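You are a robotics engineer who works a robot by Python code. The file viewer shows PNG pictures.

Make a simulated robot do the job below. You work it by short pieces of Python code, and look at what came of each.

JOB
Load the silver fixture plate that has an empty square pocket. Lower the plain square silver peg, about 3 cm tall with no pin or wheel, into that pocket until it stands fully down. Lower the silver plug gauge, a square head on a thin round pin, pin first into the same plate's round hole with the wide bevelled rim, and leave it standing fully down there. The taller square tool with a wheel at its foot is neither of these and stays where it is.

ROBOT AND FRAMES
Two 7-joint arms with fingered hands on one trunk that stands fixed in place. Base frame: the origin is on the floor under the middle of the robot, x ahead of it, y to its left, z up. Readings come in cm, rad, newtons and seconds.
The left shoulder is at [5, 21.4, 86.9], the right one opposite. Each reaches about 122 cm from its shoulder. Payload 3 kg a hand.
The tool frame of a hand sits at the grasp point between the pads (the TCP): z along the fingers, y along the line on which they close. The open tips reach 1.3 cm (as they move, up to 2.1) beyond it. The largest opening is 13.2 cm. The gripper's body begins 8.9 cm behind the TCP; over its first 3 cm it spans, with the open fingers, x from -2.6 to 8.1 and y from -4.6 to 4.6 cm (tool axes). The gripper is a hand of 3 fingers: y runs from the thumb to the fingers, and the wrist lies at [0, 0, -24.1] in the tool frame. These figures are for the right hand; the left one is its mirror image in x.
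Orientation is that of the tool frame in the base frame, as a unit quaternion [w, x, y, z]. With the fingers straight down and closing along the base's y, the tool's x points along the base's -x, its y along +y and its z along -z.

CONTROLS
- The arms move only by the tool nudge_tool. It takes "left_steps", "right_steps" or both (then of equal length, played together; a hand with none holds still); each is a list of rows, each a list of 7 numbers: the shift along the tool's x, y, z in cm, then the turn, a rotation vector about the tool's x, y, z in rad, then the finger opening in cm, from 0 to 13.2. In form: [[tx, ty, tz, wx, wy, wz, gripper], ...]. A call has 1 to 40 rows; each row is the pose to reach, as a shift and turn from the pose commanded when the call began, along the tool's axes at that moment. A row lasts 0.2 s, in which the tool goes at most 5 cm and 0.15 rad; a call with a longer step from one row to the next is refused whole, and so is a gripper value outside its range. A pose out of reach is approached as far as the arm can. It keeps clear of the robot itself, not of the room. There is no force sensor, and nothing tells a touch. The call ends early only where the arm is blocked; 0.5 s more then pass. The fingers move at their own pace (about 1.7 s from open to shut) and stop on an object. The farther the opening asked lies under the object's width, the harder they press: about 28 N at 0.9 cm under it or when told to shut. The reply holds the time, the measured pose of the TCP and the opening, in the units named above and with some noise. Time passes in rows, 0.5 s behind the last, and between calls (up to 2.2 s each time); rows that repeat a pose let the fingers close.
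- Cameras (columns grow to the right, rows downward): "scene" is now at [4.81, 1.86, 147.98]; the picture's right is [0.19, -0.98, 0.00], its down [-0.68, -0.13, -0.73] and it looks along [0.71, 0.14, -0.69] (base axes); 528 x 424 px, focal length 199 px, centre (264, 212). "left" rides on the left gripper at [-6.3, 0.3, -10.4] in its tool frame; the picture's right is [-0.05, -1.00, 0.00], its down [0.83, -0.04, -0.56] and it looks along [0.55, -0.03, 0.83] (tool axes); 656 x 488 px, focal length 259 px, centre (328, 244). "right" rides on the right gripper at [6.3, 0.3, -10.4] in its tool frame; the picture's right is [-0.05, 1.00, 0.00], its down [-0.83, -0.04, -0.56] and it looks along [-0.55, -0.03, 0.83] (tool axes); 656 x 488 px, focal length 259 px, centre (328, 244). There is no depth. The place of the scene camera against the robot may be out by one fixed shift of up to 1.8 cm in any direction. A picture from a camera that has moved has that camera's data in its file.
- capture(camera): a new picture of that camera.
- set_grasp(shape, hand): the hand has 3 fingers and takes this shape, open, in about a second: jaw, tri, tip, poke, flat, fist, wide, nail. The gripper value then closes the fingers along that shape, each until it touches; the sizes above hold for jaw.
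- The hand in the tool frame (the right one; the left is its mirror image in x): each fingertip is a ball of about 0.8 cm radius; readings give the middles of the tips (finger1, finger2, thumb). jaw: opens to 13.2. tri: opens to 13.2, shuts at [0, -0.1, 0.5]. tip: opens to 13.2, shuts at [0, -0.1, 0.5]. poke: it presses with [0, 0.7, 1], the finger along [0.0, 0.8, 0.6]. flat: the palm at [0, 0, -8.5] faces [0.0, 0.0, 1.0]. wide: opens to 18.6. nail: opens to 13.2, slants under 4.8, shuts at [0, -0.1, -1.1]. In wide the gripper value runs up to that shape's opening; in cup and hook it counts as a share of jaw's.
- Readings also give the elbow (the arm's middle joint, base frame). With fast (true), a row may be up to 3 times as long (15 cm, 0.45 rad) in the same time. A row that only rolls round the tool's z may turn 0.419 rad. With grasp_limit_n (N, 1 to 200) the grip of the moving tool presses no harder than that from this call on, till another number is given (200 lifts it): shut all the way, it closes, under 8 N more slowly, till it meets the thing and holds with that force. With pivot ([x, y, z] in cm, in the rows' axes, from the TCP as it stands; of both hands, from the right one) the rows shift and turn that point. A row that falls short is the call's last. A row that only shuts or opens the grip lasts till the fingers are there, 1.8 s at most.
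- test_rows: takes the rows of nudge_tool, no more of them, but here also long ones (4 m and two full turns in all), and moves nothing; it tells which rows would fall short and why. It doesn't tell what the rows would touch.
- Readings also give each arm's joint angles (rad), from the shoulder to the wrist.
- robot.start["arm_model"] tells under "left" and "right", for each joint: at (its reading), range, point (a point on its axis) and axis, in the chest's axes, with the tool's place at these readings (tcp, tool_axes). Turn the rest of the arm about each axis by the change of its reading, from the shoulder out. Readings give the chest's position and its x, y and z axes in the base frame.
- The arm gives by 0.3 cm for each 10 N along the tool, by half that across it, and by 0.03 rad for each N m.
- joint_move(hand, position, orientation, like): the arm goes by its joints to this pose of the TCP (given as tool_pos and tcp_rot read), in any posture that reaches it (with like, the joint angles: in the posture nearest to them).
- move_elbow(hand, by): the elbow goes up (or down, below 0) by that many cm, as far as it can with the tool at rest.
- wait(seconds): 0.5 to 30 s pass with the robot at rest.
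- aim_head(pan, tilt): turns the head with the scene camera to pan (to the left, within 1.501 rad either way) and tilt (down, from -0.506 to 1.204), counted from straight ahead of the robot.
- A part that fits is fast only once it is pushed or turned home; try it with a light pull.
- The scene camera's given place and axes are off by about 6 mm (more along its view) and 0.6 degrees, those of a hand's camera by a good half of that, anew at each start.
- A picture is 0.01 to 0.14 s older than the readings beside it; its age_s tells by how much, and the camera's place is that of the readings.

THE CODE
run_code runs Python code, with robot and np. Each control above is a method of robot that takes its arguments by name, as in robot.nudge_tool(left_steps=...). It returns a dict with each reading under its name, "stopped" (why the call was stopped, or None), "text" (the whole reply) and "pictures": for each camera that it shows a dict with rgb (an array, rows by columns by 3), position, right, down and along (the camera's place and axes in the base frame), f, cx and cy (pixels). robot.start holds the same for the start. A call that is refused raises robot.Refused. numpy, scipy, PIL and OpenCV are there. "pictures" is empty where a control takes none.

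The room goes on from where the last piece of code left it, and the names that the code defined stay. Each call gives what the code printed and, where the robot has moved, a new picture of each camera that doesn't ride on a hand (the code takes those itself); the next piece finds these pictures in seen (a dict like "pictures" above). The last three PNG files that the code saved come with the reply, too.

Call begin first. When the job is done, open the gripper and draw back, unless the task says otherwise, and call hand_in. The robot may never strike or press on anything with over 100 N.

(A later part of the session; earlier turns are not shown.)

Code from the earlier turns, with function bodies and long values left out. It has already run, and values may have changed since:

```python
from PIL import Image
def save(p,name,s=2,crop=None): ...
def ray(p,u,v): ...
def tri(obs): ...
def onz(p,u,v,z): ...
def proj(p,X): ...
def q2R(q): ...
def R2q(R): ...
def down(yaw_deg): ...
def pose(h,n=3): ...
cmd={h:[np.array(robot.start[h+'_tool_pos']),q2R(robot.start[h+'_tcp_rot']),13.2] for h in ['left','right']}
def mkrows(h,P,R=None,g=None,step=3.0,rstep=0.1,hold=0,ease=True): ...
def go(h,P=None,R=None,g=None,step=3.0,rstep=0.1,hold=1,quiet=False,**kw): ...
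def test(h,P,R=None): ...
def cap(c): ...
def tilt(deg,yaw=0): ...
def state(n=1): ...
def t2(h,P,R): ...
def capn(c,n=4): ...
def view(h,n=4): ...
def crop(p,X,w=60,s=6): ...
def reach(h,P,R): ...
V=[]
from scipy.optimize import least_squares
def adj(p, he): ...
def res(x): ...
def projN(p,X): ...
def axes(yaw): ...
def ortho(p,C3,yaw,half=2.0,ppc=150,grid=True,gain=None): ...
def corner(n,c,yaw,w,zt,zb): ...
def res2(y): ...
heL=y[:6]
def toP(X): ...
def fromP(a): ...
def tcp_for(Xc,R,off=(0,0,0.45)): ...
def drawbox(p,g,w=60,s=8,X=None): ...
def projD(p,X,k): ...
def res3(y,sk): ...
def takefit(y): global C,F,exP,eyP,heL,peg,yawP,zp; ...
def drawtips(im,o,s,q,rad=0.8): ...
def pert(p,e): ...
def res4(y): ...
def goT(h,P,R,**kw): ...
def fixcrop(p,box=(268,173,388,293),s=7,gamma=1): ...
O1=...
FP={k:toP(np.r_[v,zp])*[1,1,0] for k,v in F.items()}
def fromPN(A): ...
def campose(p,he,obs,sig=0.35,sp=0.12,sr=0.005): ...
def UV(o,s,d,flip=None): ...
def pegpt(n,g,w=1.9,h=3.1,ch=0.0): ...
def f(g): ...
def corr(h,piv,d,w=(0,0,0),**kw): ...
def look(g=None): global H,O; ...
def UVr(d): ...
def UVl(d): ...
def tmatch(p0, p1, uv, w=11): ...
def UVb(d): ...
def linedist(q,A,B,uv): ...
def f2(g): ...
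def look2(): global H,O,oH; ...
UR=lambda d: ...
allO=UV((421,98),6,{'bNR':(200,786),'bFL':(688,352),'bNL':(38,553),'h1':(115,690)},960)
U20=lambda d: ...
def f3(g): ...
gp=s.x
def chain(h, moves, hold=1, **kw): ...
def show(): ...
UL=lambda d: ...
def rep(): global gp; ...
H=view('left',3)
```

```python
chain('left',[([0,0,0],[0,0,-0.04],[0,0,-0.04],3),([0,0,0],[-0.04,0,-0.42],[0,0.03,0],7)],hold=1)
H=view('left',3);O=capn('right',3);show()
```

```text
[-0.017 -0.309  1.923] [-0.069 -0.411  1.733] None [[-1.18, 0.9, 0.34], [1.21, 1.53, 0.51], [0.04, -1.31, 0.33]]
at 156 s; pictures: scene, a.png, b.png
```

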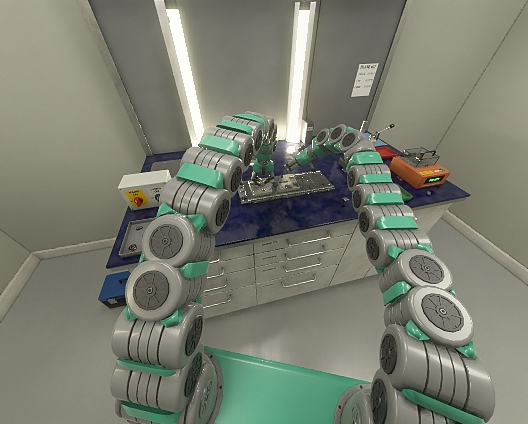

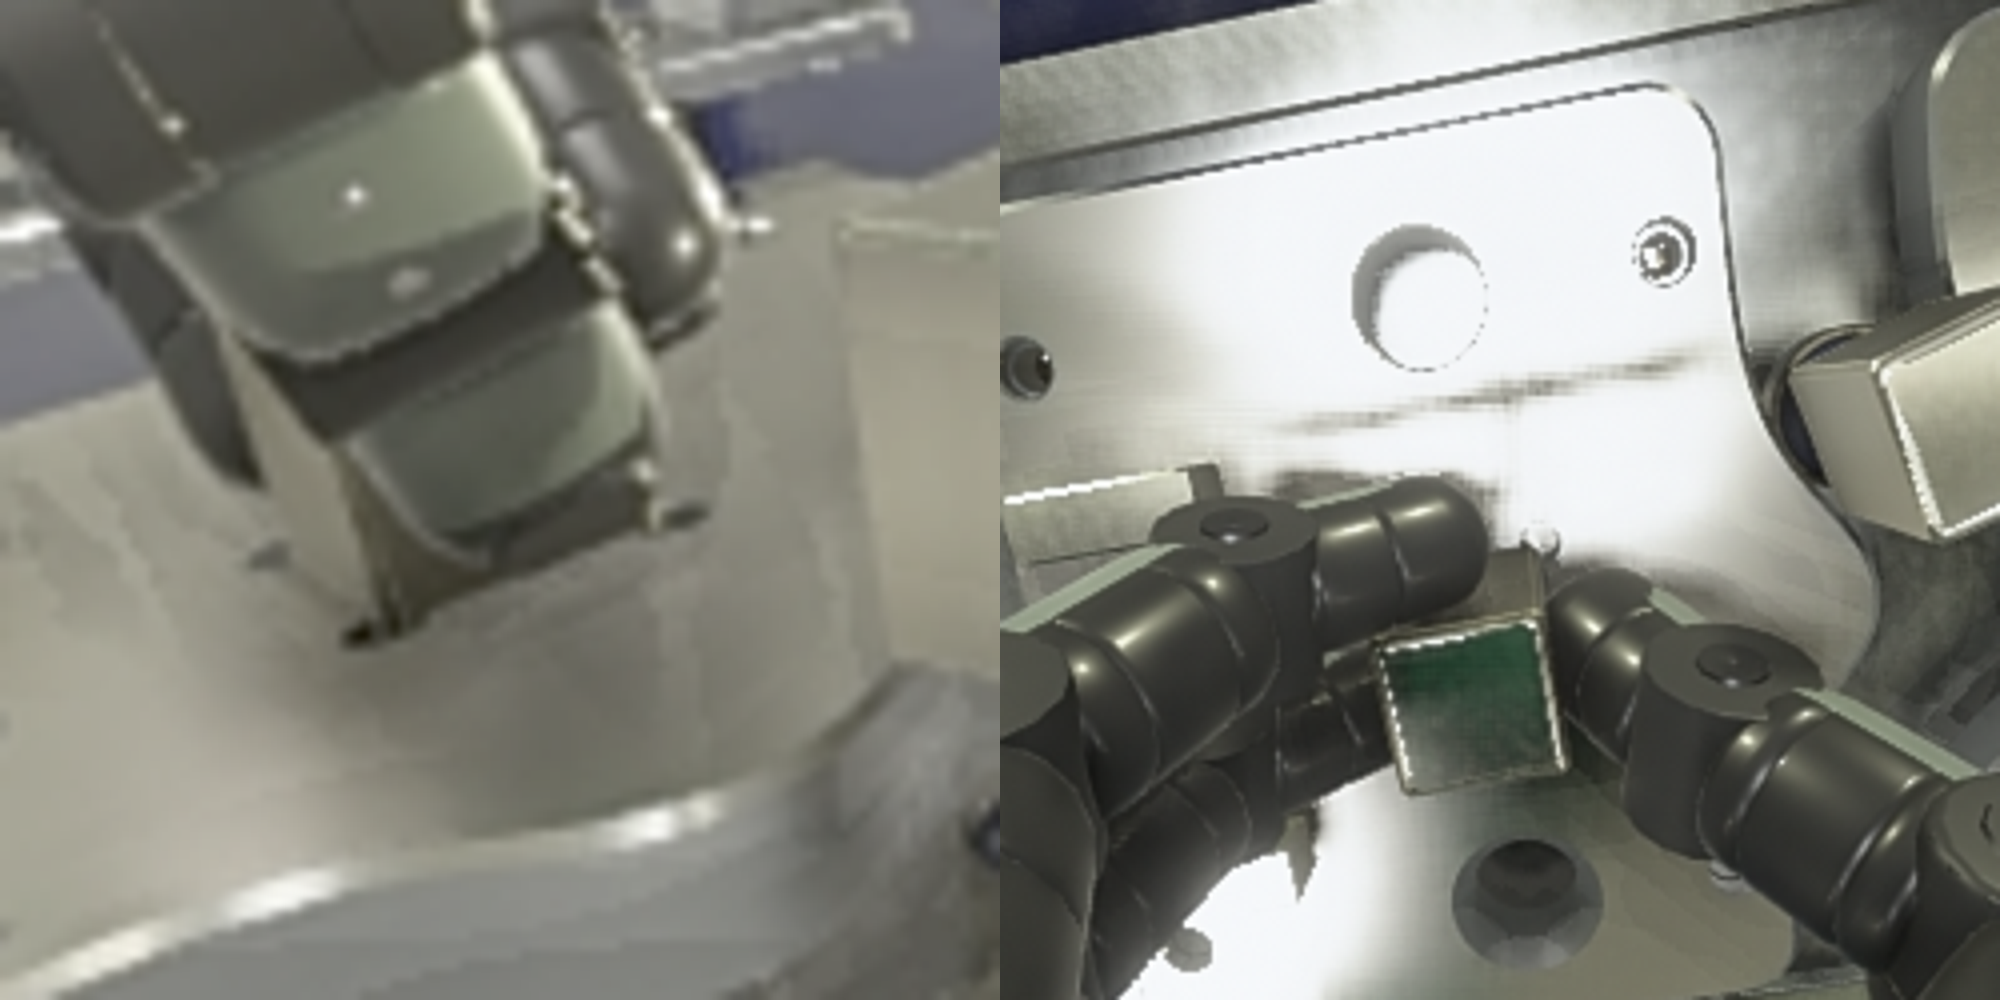

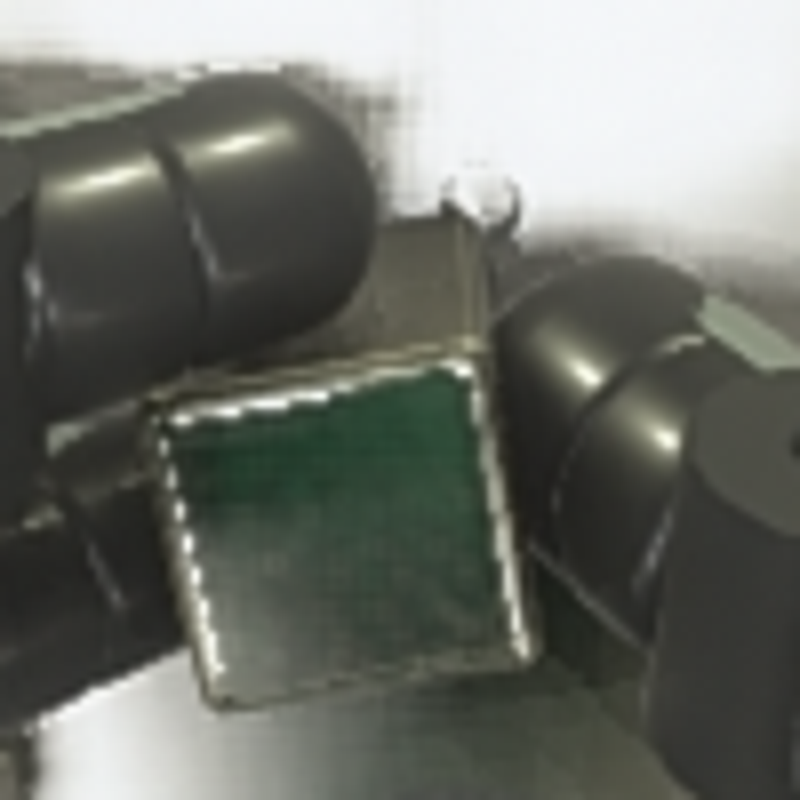

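```python
chain('left',[([0,0,-0.2],[0,0,-0.22],[0,0.08,0],6)],hold=1)
H=view('left',3);O=capn('right',3);show();Image.open('a.png').save('c.png')
go('left',g=0,hold=4,grasp_limit_n=2)
go('left',g=2.7,hold=5)
H=view('left',3);O=capn('right',3);show();print(H['r']['left_fingertips'])
```

```text
[ 0.014 -0.313  1.833] [ 0.085 -0.411  1.513] None [[-1.18, 0.9, 0.34], [1.21, 1.53, 0.51], [-0.01, -1.34, 0.34]]
left pos [83.5, 17.37, 91.05] err [-0.126  0.111  0.36 ] rerr [-0.001  0.001 -0.002] gap 1.19 stopped None
left pos [83.5, 17.27, 91.05] err [-0.126  0.011  0.36 ] rerr [-0.001  0.003  0.   ] gap 2.91 stopped None
[[-1.21, 2.09, 0.49], [1.16, 2.29, 0.51], [0.03, -2.32, 0.41]]
at 163 s; pictures: scene, c.png, a.png, b.png
```

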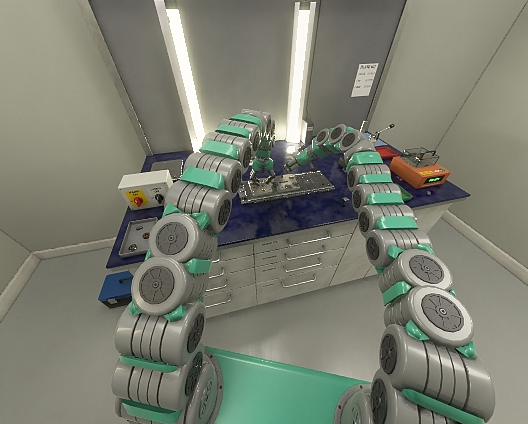

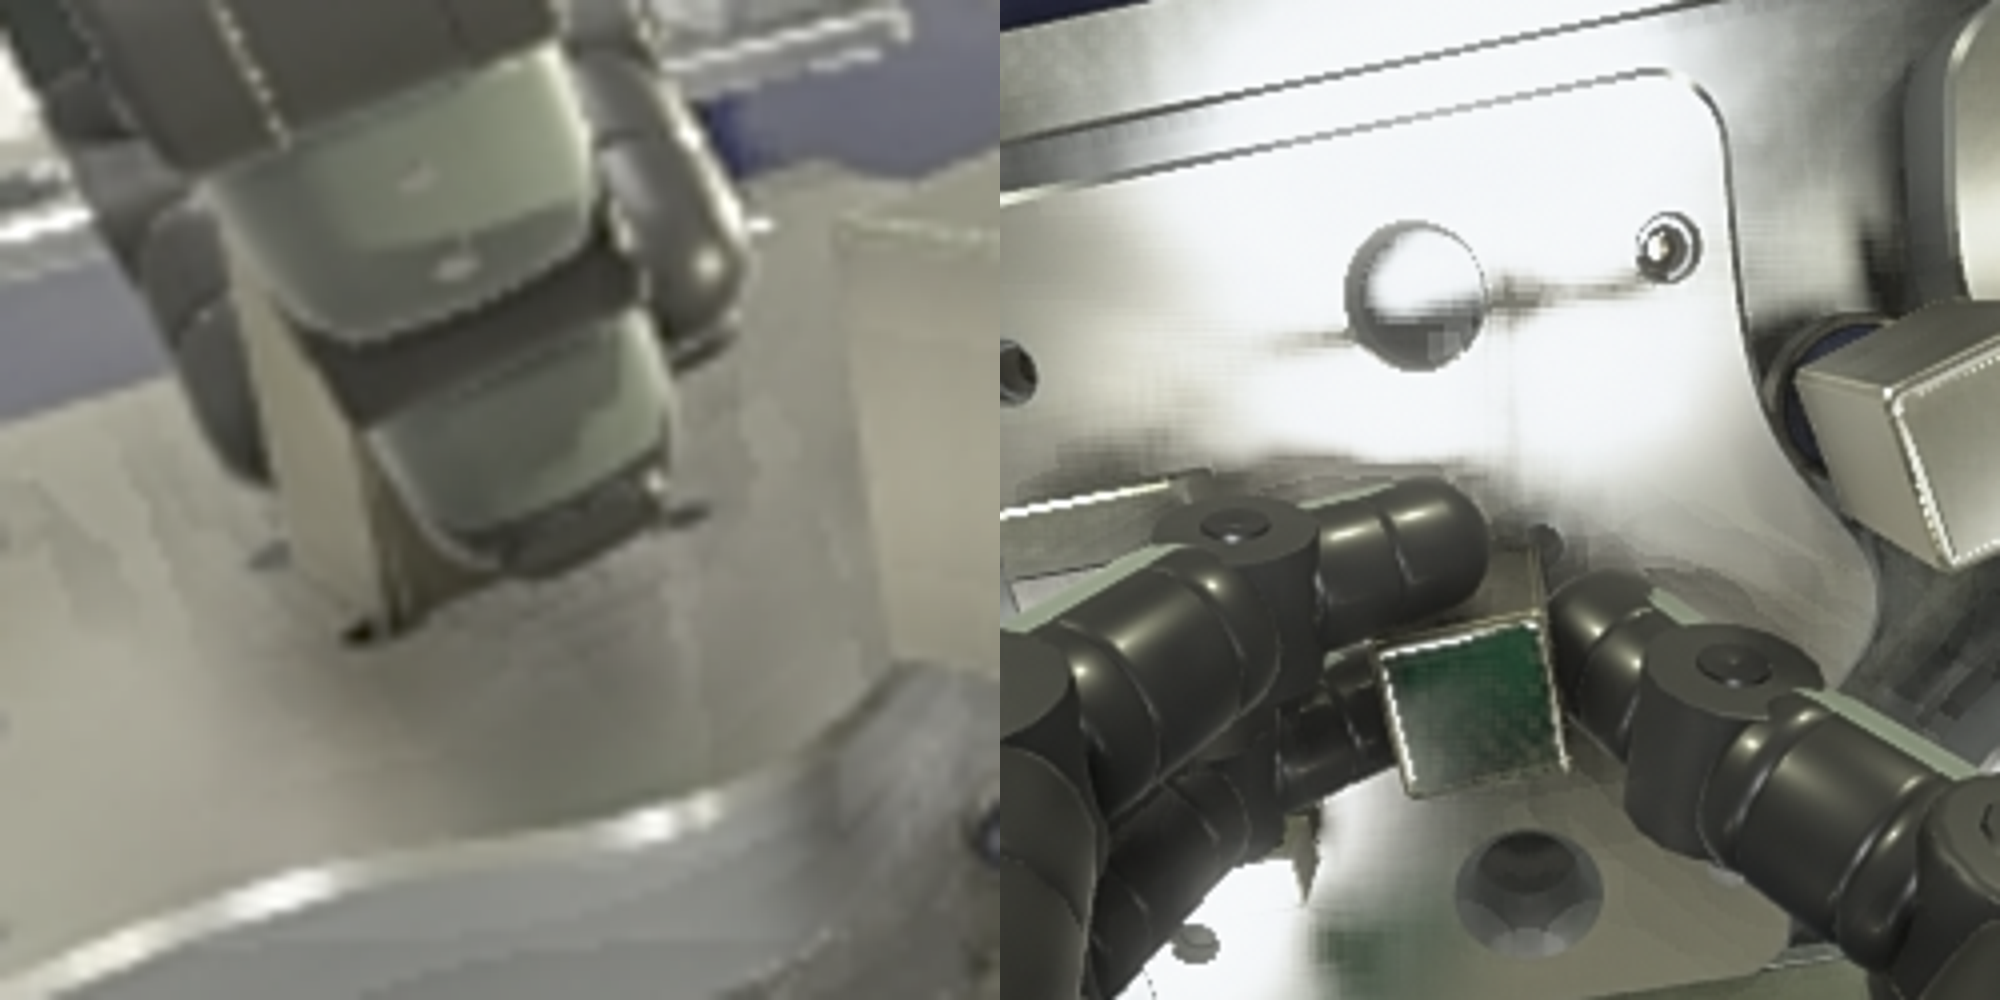

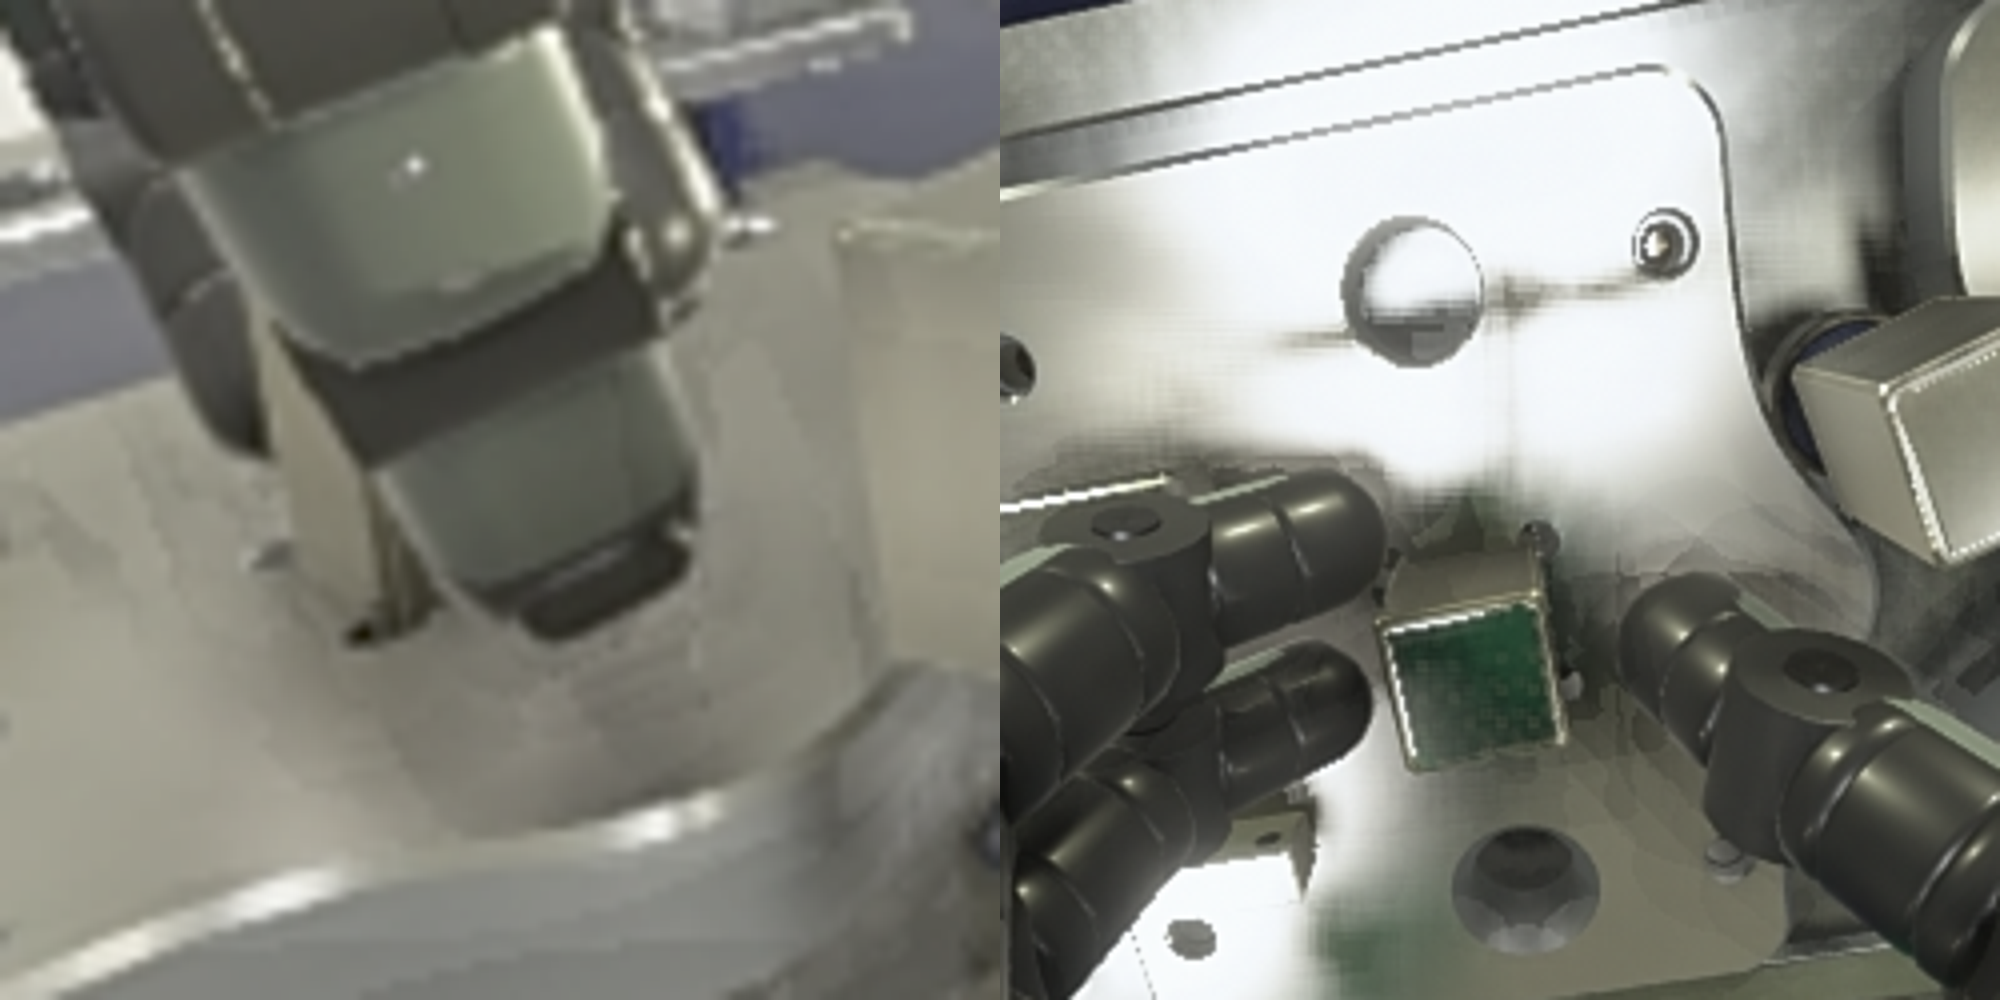

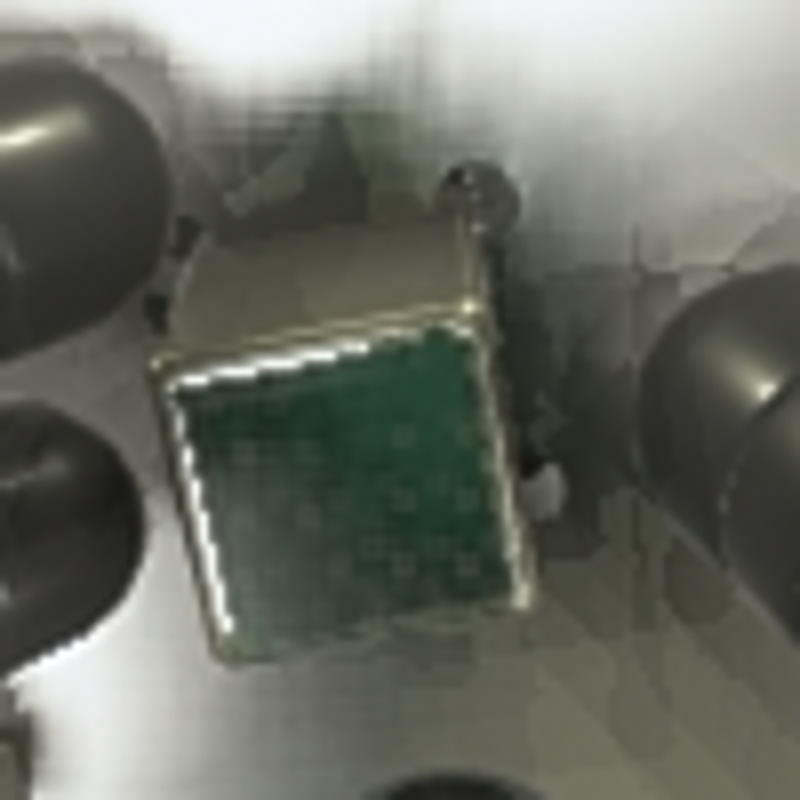

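```python
print(H['r']['left_joint angles'],H['r']['text'][-300:])
Hs=H
corr('left',[0,0,0],[0,0,4.0],step=0.6,hold=2)
H=view('left',4);O=capn('right',4);show()
```

```text
[0.019, 0.337, -0.072, 0.161, -0.003, 0.424, 1.883] .33, 0.45], [-1.2, 1.28, 0.42], [0.05, -1.42, 0.43]]
right_joint angles: [0.182, 0.482, -0.173, -0.037, 0.674, 0.456, -2.503]
right_elbow: [58.93, -20.04, 113.5]
chest position: [0.04, -0.07, 95.43]
chest axes: [[1.0, 0.0, 0.0001], [0.0, 1.0, 0.0], [-0.0001, 0.0, 1.0]]
head pan, tilt: [0.188, 0.759]
left pos [83.57, 17.37, 94.71] err [-0.056  0.111  0.02 ] rerr [-0.003  0.001 -0.   ] gap 2.81 stopped None
at 165 s; pictures: scene, a.png, b.png
```

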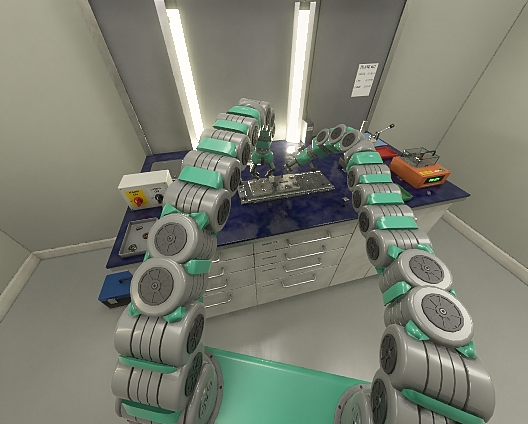

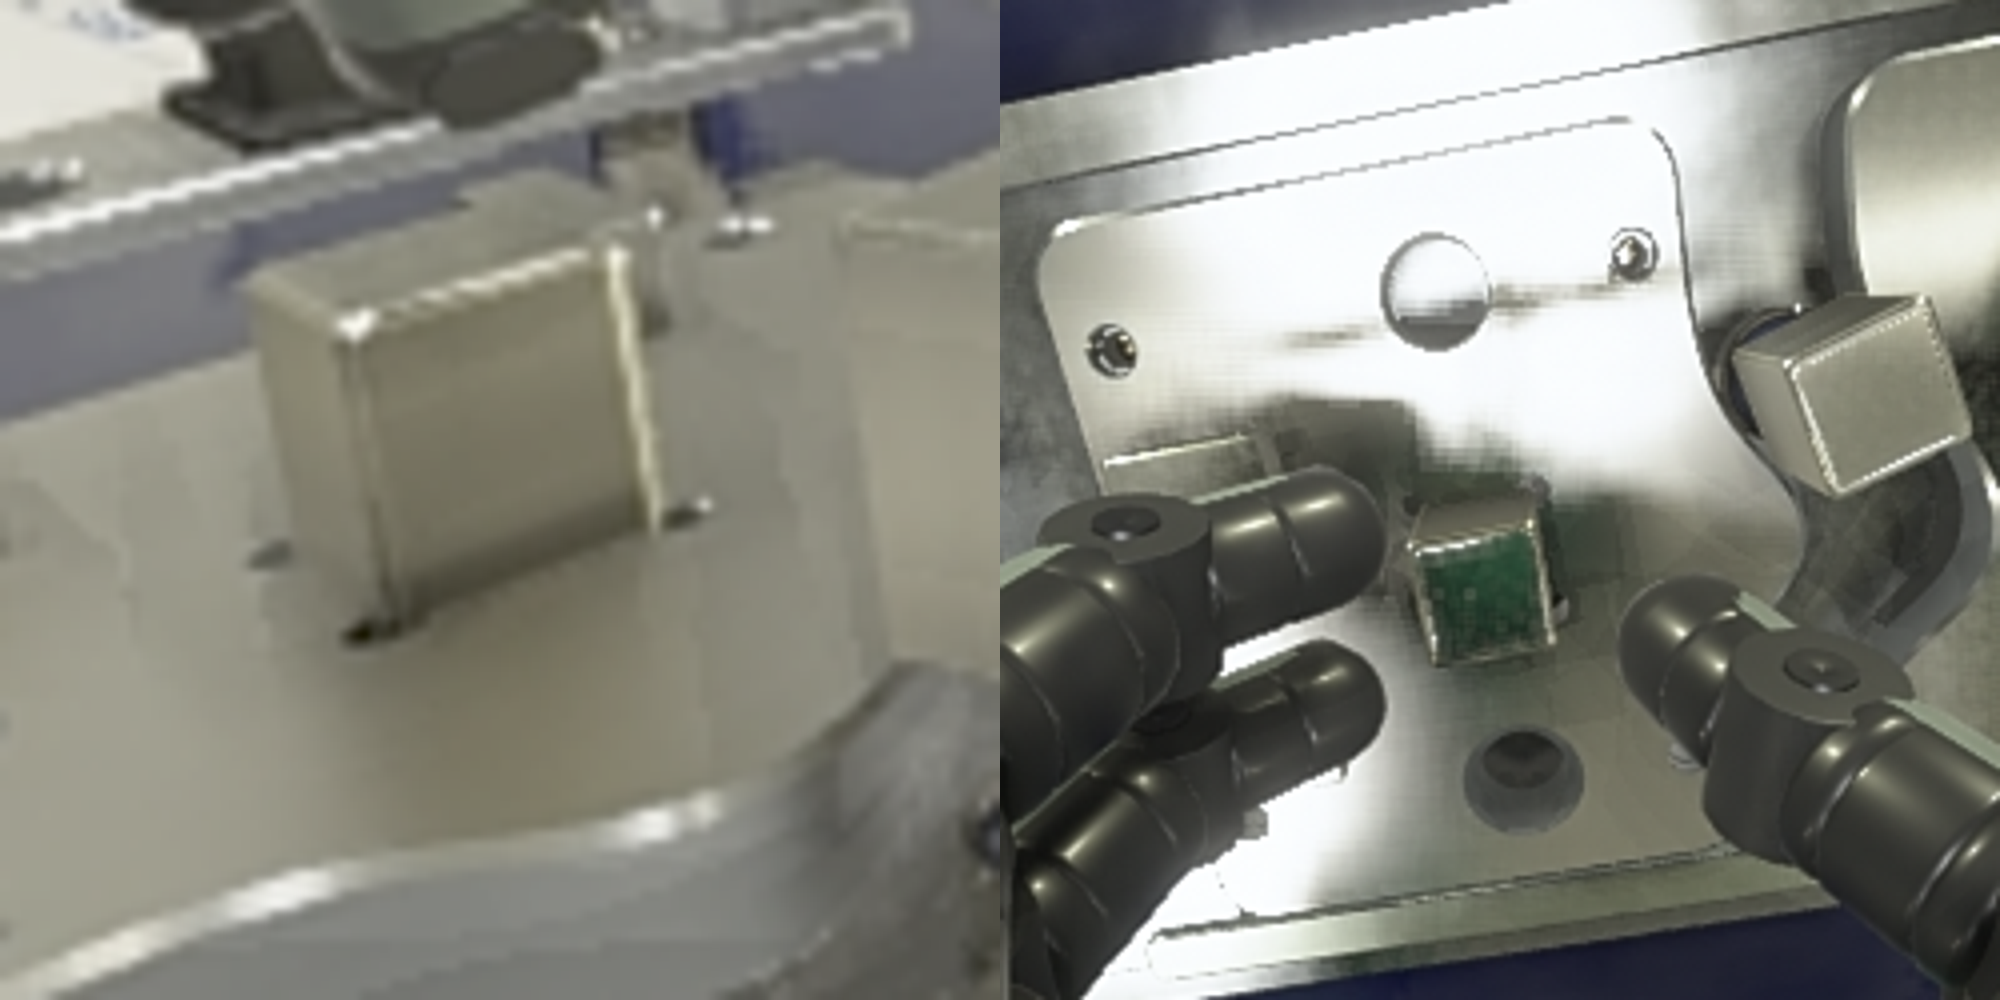

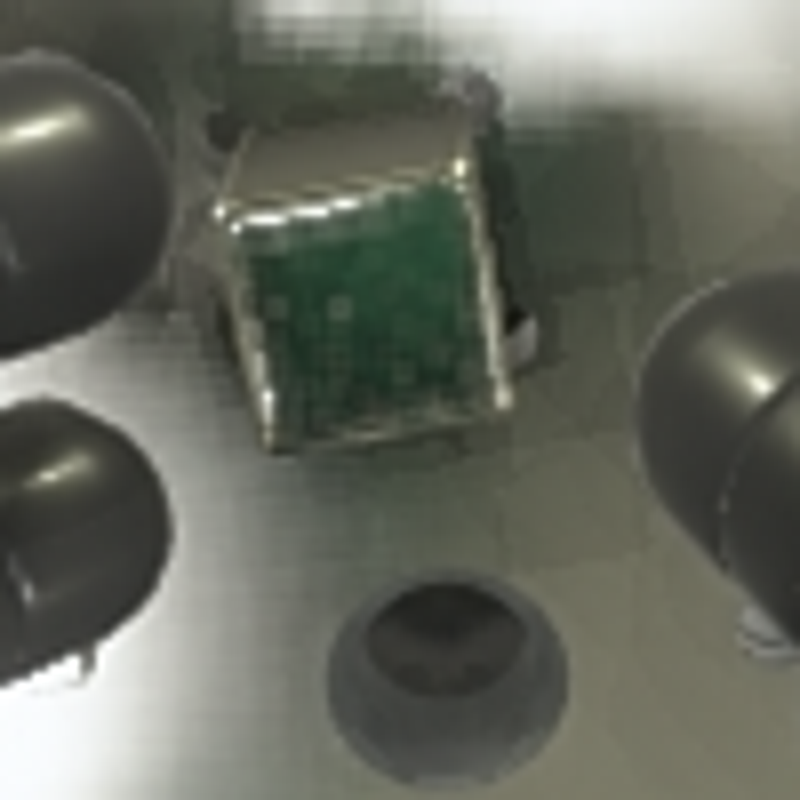

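```python
qH=campose(H,heL,UL({'bFL':(1112,350),'h2':(1435,291),'bFR':(1633,254),'h1':(1524,779)}),sp=0.1,sr=0.004)
oa=UV((278,178),8,{'tFL':(208,205),'tFR':(473,155),'tNR':(516,413),'tNL':(262,457)})
ob=UR({'tNR':(352,333),'tFR':(620,250),'tNL':(246,285)});ol=UR({'NR':(395,600)});ol2=UR({'FR':(663,525),'NL':(293,545)})
rep()
# pocket depth from the early views: lower edge of the far wall
print([toP(adj(p,heL)['position']) for p in V])
```

```text
cam [-0.001 -0.     0.001  0.096 -0.11   0.056] res [ 0.053  0.     0.053  0.02  -0.043 -0.185  0.043  0.162]
[-0.051 -0.038 -0.86  -0.016  0.014  0.017] [-0.897  0.814  0.95 ] [ 0.377  0.373 -0.717  0.768 -0.19  -1.061  0.766 -0.949  1.395  0.243
 -0.222  0.075 -0.136  0.639 -0.704 -0.078  0.071  0.112  0.238]
bFL [ 0.888  0.933 -0.889]
bFR [ 0.92  -0.977 -0.859]
bNR [-0.99  -1.008 -0.832]
bNL [-1.022  0.901 -0.861]
tFL [0.931 0.981 2.161]
tFR [ 0.963 -0.929  2.19 ]
tNR [-0.947 -0.96   2.218]
tNL [-0.979  0.95   2.188]
tip [1.798 1.482 5.326]
tip [-0.474  2.118  4.774]
tip [-0.359 -2.553  5.086]
[array([-14.83 ,   1.94 ,  19.409]), array([-2.884, 11.126, 20.029]), array([-8.378, -8.045, 20.333]), array([ 3.234,  0.362, 19.368])]
at 165 s; pictures: none, as the robot has not moved
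```

```python
go('left',cmd['left'][0]+[-2,2,8],step=2,hold=0)
if reach('left',[64,36,106],tilt(15,0)): go('left',[64,36,106],tilt(15,0),hold=0)
go('right',cmd['right'][0]+[-2,-2,5],step=2,hold=0)
U=[]
for P,R in [([75,-22,101],tilt(12,35)),([73,-21,97],tilt(15,0))]:
    if reach('right',P,R):
        go('right',P,R,g=4.5,step=2.5,hold=2);U.append(view('right'))
for t in [0,5,10,15]:
    for yw in [25]:
        print(t,yw,reach('right',[79.6,15.9,92],tilt(t,yw)),reach('right',[79.6,15.9,96],tilt(t,yw)))
Image.fromarray(np.hstack([np.clip(p['rgb'],0,255).astype(np.uint8) for p in U])).resize((1968,732),Image.LANCZOS).save('a.png')
```

```text
left pos [81.55, 19.26, 102.61] err [-0.076  0.001 -0.08 ] rerr [-0.007  0.003 -0.001] gap 2.81 stopped None
left pos [64.21, 35.87, 105.97] err [ 0.21 -0.13 -0.03] rerr [-0.002 -0.003 -0.   ] gap 2.81 stopped None
right pos [89.52, 3.72, 101.2] err [-0.176 -0.121  0.122] rerr [-0.002  0.001  0.001] gap 1.08 stopped None
right pos [74.79, -21.92, 100.95] err [-0.21  0.08 -0.05] rerr [ 0.006 -0.001  0.001] gap 4.51 stopped None
right pos [72.87, -21.09, 97.04] err [-0.13 -0.09  0.04] rerr [0.004 0.001 0.003] gap 4.5 stopped None
NO [79.6, 15.9, 92] right hand would fall short: row 7, 8 (row 7: joint 6 at its end (1 is at the shoulder); short by 1.8 cm and 0.017 rad; no clear posture reaches the last pose from here; it does with the tool turned b
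NO [79.6, 15.9, 96] right hand would fall short: row 7, 8 (row 7: joint 6 at its end (1 is at the shoulder); short by 3.1 cm and 0.035 rad; no clear posture reaches the last pose from here; it does with the tool turned b
0 25 False False
NO [79.6, 15.9, 92] right hand would fall short: row 8 (row 8: the arm can't take that pose from this posture; short by 3.0 cm and 0.035 rad; no clear posture reaches the last pose from here; it does with the tool turned
NO [79.6, 15.9, 96] right hand would fall short: row 8 (row 8: joint 6 at its end (1 is at the shoulder); short by 4.6 cm and 0.052 rad; no clear posture reaches the last pose from here; it does with the tool turned by [
5 25 False False
NO [79.6, 15.9, 96] right hand would fall short: row 8 (row 8: the arm can't take that pose from this posture; short by 1.0 cm and 0.017 rad; no clear posture reaches the last pose from here; it does with the tool turned
10 25 True False
15 25 True True
at 176 s; pictures: scene, a.png
```

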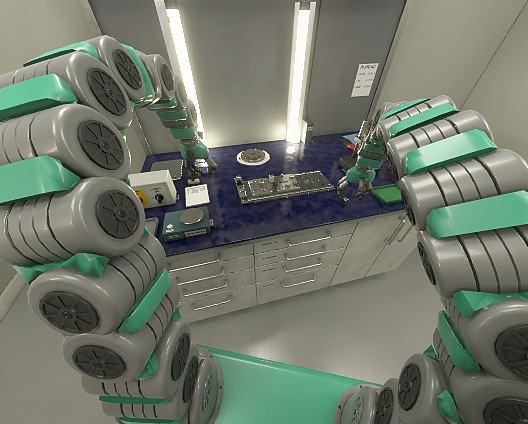

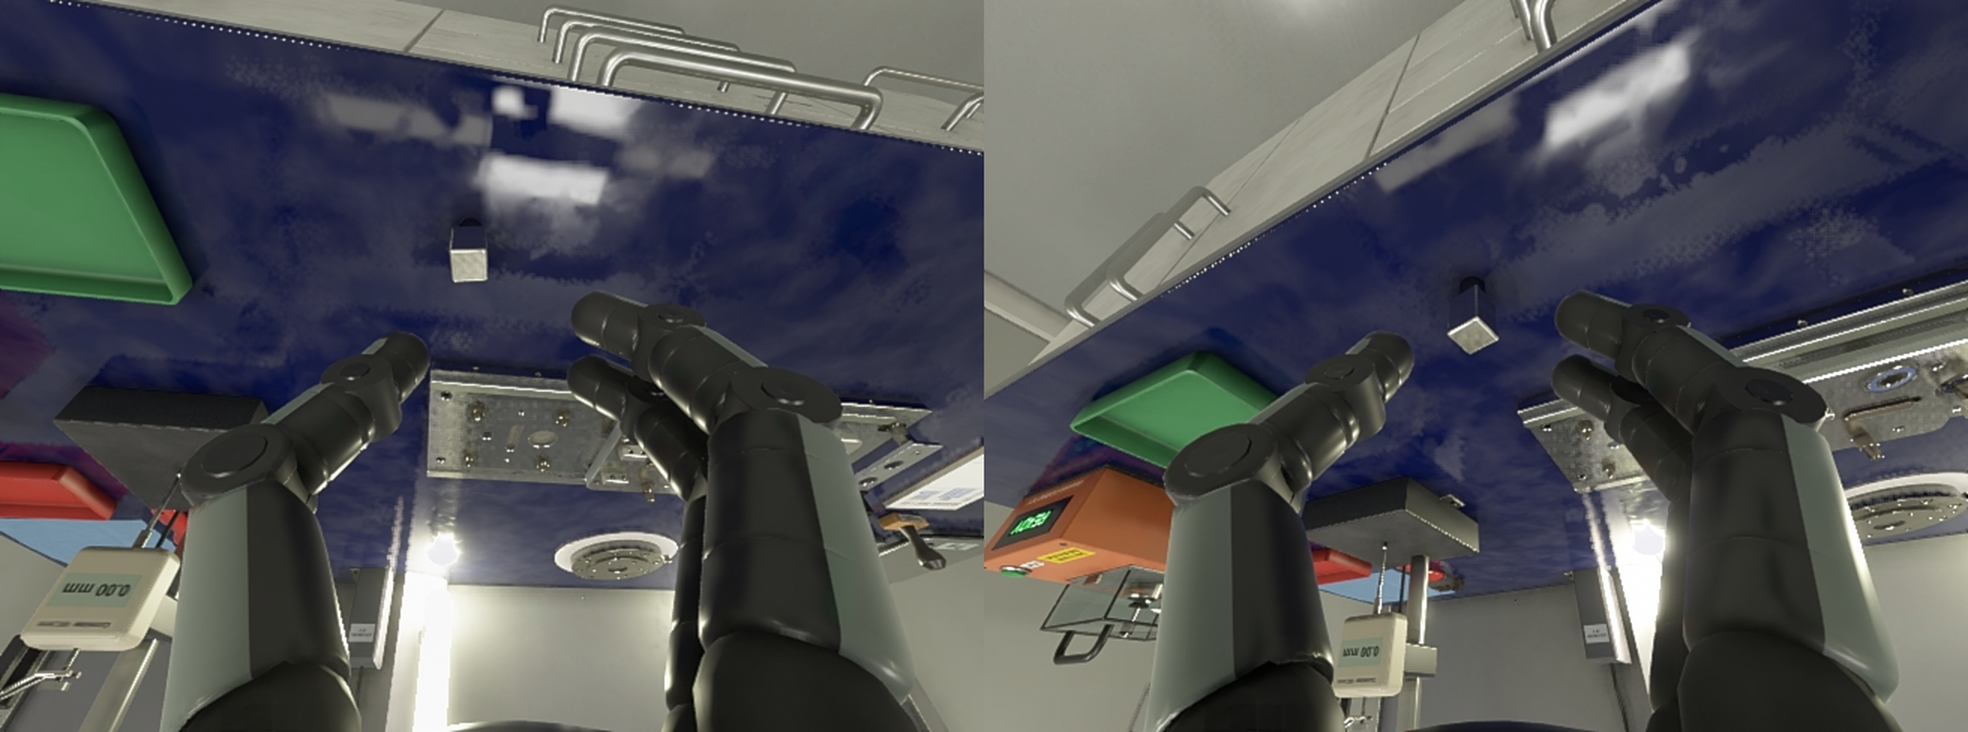

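```python
for P,R in [([78,-18,98],tilt(-8,-35)),([76,-25,97],tilt(15,85)),([72.5,-25,93.5],tilt(30,35)),([77.8,-21.5,95.5],tilt(13,35))]:
    if reach('right',P,R):
        if P[2]>95 and cmd['right'][0][2]<95: go('right',cmd['right'][0]+[0,0,3],hold=0)
        go('right',P,R,step=2,hold=2);U.append(view('right'))
Xg=[78.1,-21.3,88.6]
uoffs=[crop(p,Xg,45,7)[1] for p in U]
cs=[crop(p,Xg,45,7)[0] for p in U];cs=[(255*(c/255)**0.7).astype(np.uint8) for c in cs]
Image.fromarray(np.hstack(cs[:3])).save('a.png');Image.fromarray(np.hstack(cs[3:])).save('b.png')
Image.fromarray(fixcrop(U[-1],(228,130,428,290),6,0.7)).save('c.png');print(U[-1]['r']['right_fingertips'],len(U))
```

```text
NO [78, -18, 98] right hand would fall short: row 5 (row 5: joint 6 at its end (1 is at the shoulder); short by 0.3 cm and 0.035 rad; no clear posture reaches the last pose from here; it does with the tool turned by [
right pos [75.75, -24.84, 97.0] err [-0.25  0.16  0.  ] rerr [-0.002  0.002  0.   ] gap 4.5 stopped None
right pos [72.28, -24.94, 93.47] err [-0.22  0.06 -0.03] rerr [ 0.003 -0.002  0.002] gap 4.52 stopped None
right pos [72.21, -24.86, 96.3] err [-0.29  0.14 -0.2 ] rerr [0.002 0.    0.002] gap 4.52 stopped None
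right pos [77.55, -21.34, 95.67] err [-0.25  0.16  0.17] rerr [0.001 0.002 0.   ] gap 4.52 stopped None
[[1.2, 3.04, 0.55], [-1.25, 2.95, 0.46], [0.0, -3.26, 0.44]] 5
at 187 s; pictures: scene, a.png, b.png, c.png
```

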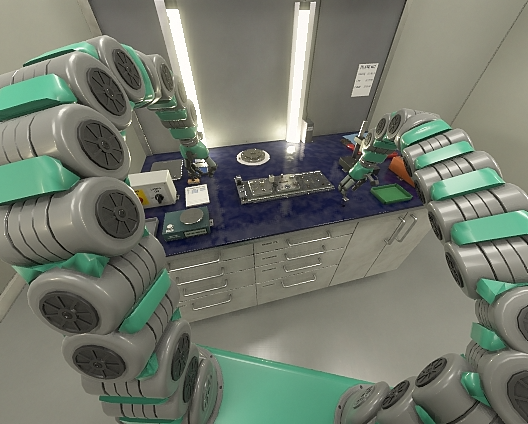

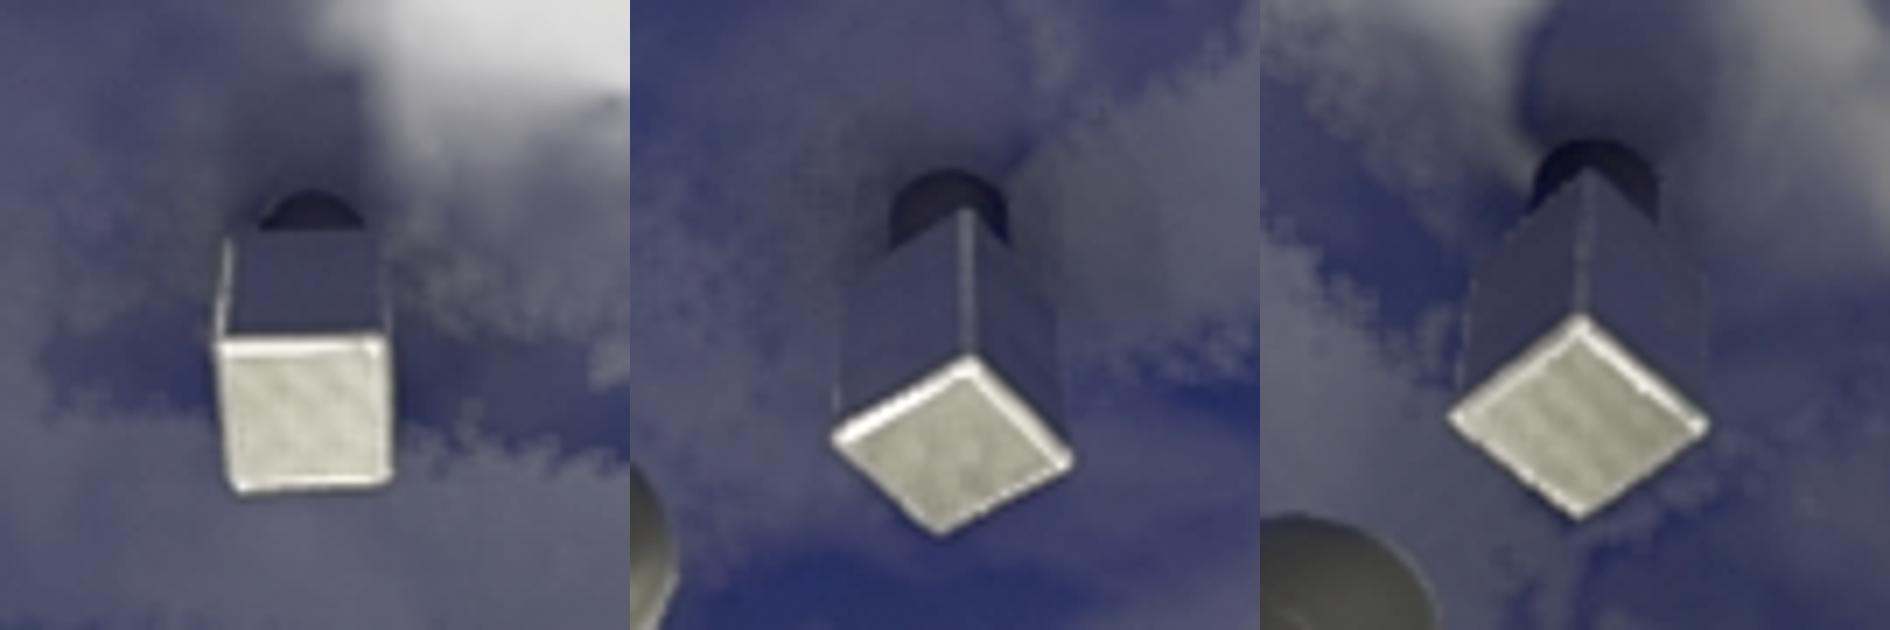

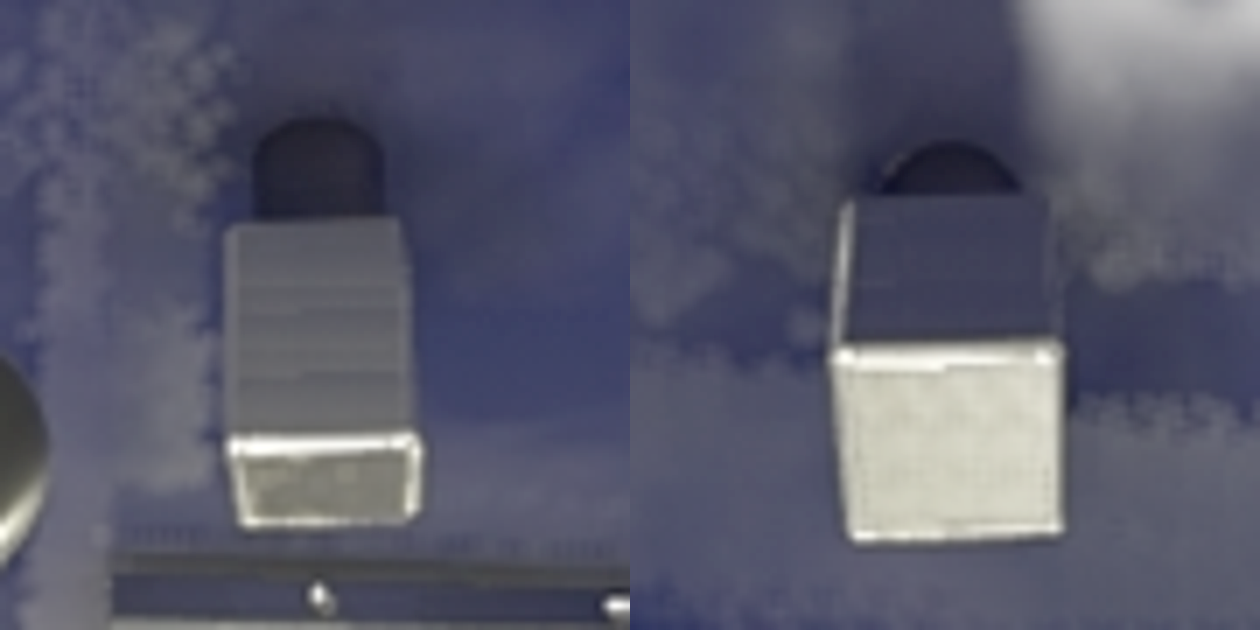

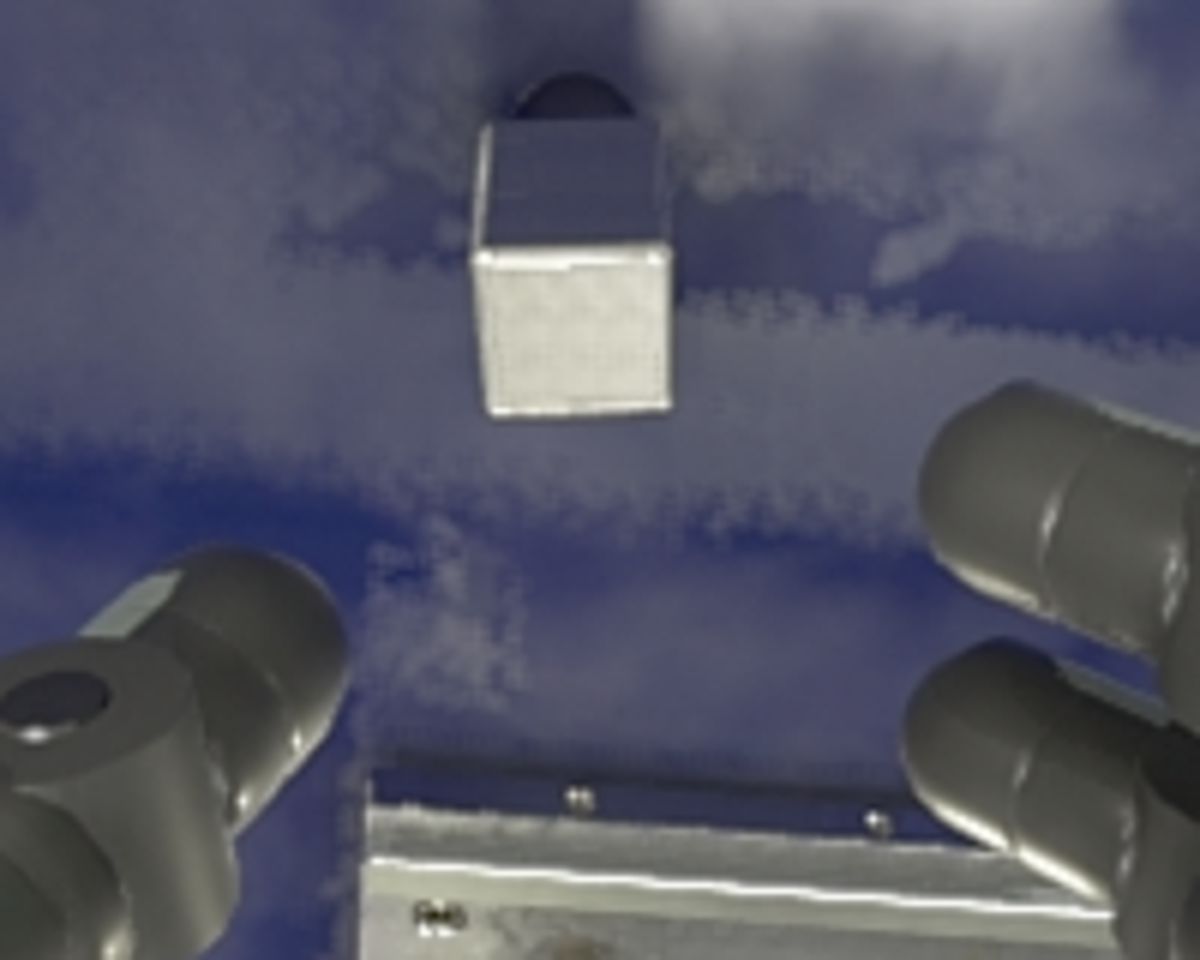

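```python
gclk=[{'tNR':(216,340),'tNL':(390,333),'tFL':(396,485),'tFR':(232,496),'bNR':(226,234),'bNL':(378,229)},
{'tNL':(338,353),'tNR':(200,438),'tFL':(447,461),'tFR':(309,538),'bNL':(337,203)},
{'tNR':(321,313),'tNL':(452,426),'tFR':(186,417),'tFL':(319,523),'bNR':(329,166)},
{'tNR':(227,436),'tNL':(424,430),'tFL':(420,522),'tFR':(241,529),'bNR':(226,224),'bNL':(402,215)},
{'tNR':(200,344),'tNL':(436,340),'tFL':(437,536),'tFR':(219,546),'bNR':(214,197),'bNL':(424,193)}]
obsG=[(p,UV(o,7,c)) for p,o,c in zip(U,uoffs,gclk)]
O1obs=UV((119,109),8,{'NL':(360,631),'FL':(512,595),'FR':(687,684),'NR':(522,730),'h1':(165,750),'h2':(838,579),'bNR':(432,935)},1120)
O2=dict(O);O2['P']=O['position']+12*O['along']
obsRP=[(O1,O1obs),(O2,allO)]
tipR=[(U[-1],[[1.2,3.05,.55],[-1.2,3.05,.55],[0,-3.17,.43]],[np.array([228+u/6,130+v/6]) for u,v in [(1026,488),(1000,736),(236,655)]])]
def res5(y):
    he=y[:6];g=y[6:12];sh=y[12:15];E=y[15:].reshape(-1,6);out=[];j=0
    for p,c in obsRP:
        q=adj(pert(p,E[j]),he);j+=1
        for n,uv in c.items(): out+=list((proj(q,fromP(FP[n])+sh)-uv)/0.5)
    for p,c in obsG:
        q=adj(pert(p,E[j]),he);j+=1
        for n,uv in c.items(): out+=list((proj(q,corner(n,g[:2],g[2],g[3],g[4],g[5]))-uv)/0.5)
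    for p,T,Uv in tipR:
        q=adj(p,he)
        for t,uv in zip(T,Uv): out+=list((proj(q,p['P']+p['R'].apply(t))-uv)/1.2)
    return np.r_[out,he[:3]/0.005,he[3:]/0.3,sh/0.1,(E/np.array([.003,.003,.003,.07,.07,.07])).ravel()]
def fitG():
    global heR,gg,shR,yG
    s=least_squares(res5,np.r_[np.zeros(6),78.1,-21.3,35,1.9,90.8,88,np.zeros(3+6*(len(obsRP)+len(obsG)))]);yG=s.x
    heR,gg,shR=yG[:6],yG[6:12],yG[12:15];sd=np.sqrt(np.diag(np.linalg.inv(s.jac.T@s.jac)))
    print('he',heR,'gauge',gg,'sh',shR,'\nsd',sd[:12],np.sqrt(np.mean(s.fun**2)));print(yG[15:].reshape(-1,6))
fitG()
q=adj(pert(U[3],yG[15:].reshape(-1,6)[5]),heR);o=uoffs[3];ex,ey=axes(gg[2])
def onplane(q,uv,X0,n):
    o_,d=ray(q,*uv);return o_+d*((X0-o_)@n)/(d@n)
c0=np.r_[gg[:2],87]
a=onplane(q,(o[0]+254/7,o[1]+185/7),c0,ex);b=onplane(q,(o[0]+384/7,o[1]+185/7),c0,ex);rad=(b-a)@ey/2;print('pin dia',2*rad)
print('pin tip',onplane(q,(o[0]+319/7,o[1]+117/7),c0-ex*rad,ex))
```

```text
he [ 0.005  0.    -0.    -0.242 -0.165  0.048] gauge [ 78.162 -21.492  34.13    2.002  90.414  87.746] sh [-0.024  0.035  0.187] 
sd [0.003 0.003 0.003 0.048 0.052 0.079 0.064 0.055 0.383 0.018 0.092 0.109] 0.6972149325354595
[[ 0.001  0.    -0.001 -0.025 -0.035 -0.033]
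 [-0.    -0.002  0.001  0.037  0.018 -0.059]
 [ 0.001  0.002 -0.    -0.041  0.026 -0.02 ]
 [ 0.     0.001 -0.    -0.029  0.015 -0.014]
 [ 0.    -0.     0.001  0.003  0.026  0.033]
 [ 0.     0.001 -0.001  0.048 -0.052 -0.001]
 [-0.001  0.     0.001  0.018 -0.015  0.002]]
pin dia 1.5150517888754325
pin tip [ 77.509 -21.879  86.167]
at 187 s; pictures: none, as the robot has not moved
```

```python
for t in [11,12,13]: print(t,reach('right',[79.6,15.9,94.4],tilt(t,25)))
Rq=tilt(12,gg[2]);exq,eyq=axes(gg[2])
Pq=tcp_for([gg[0],gg[1],gg[4]+0.04-0.75],Rq,(0,-0.05,0.46))-0.06*exq
bR=np.array([0.2,-0.1,0.0])
go('right',Pq+bR+[0,0,2.3],Rq,g=3.6,step=0.8,hold=2)
K=view('right',3)
def ovl(K,name):
    q=adj(K,heR);im,o=drawbox(q,gg,70,7);im=(255*(im/255)**0.7).astype(np.uint8);Image.fromarray(drawtips(im,o,7,q)).save(name);print(o,K['P']-Pq,K['r']['right_fingertips']);return o
oK=ovl(K,'a.png')
```

```text
11 True
12 True
13 True
right pos [77.92, -21.67, 92.43] err [-0.285 -0.032 -0.024] rerr [-0.002  0.001  0.   ] gap 3.58 stopped None
(262, 129) [-0.095 -0.122  2.256] [[1.2, 2.54, 0.56], [-1.2, 2.52, 0.51], [-0.07, -2.71, 0.41]]
at 189 s; pictures: scene, a.png
```

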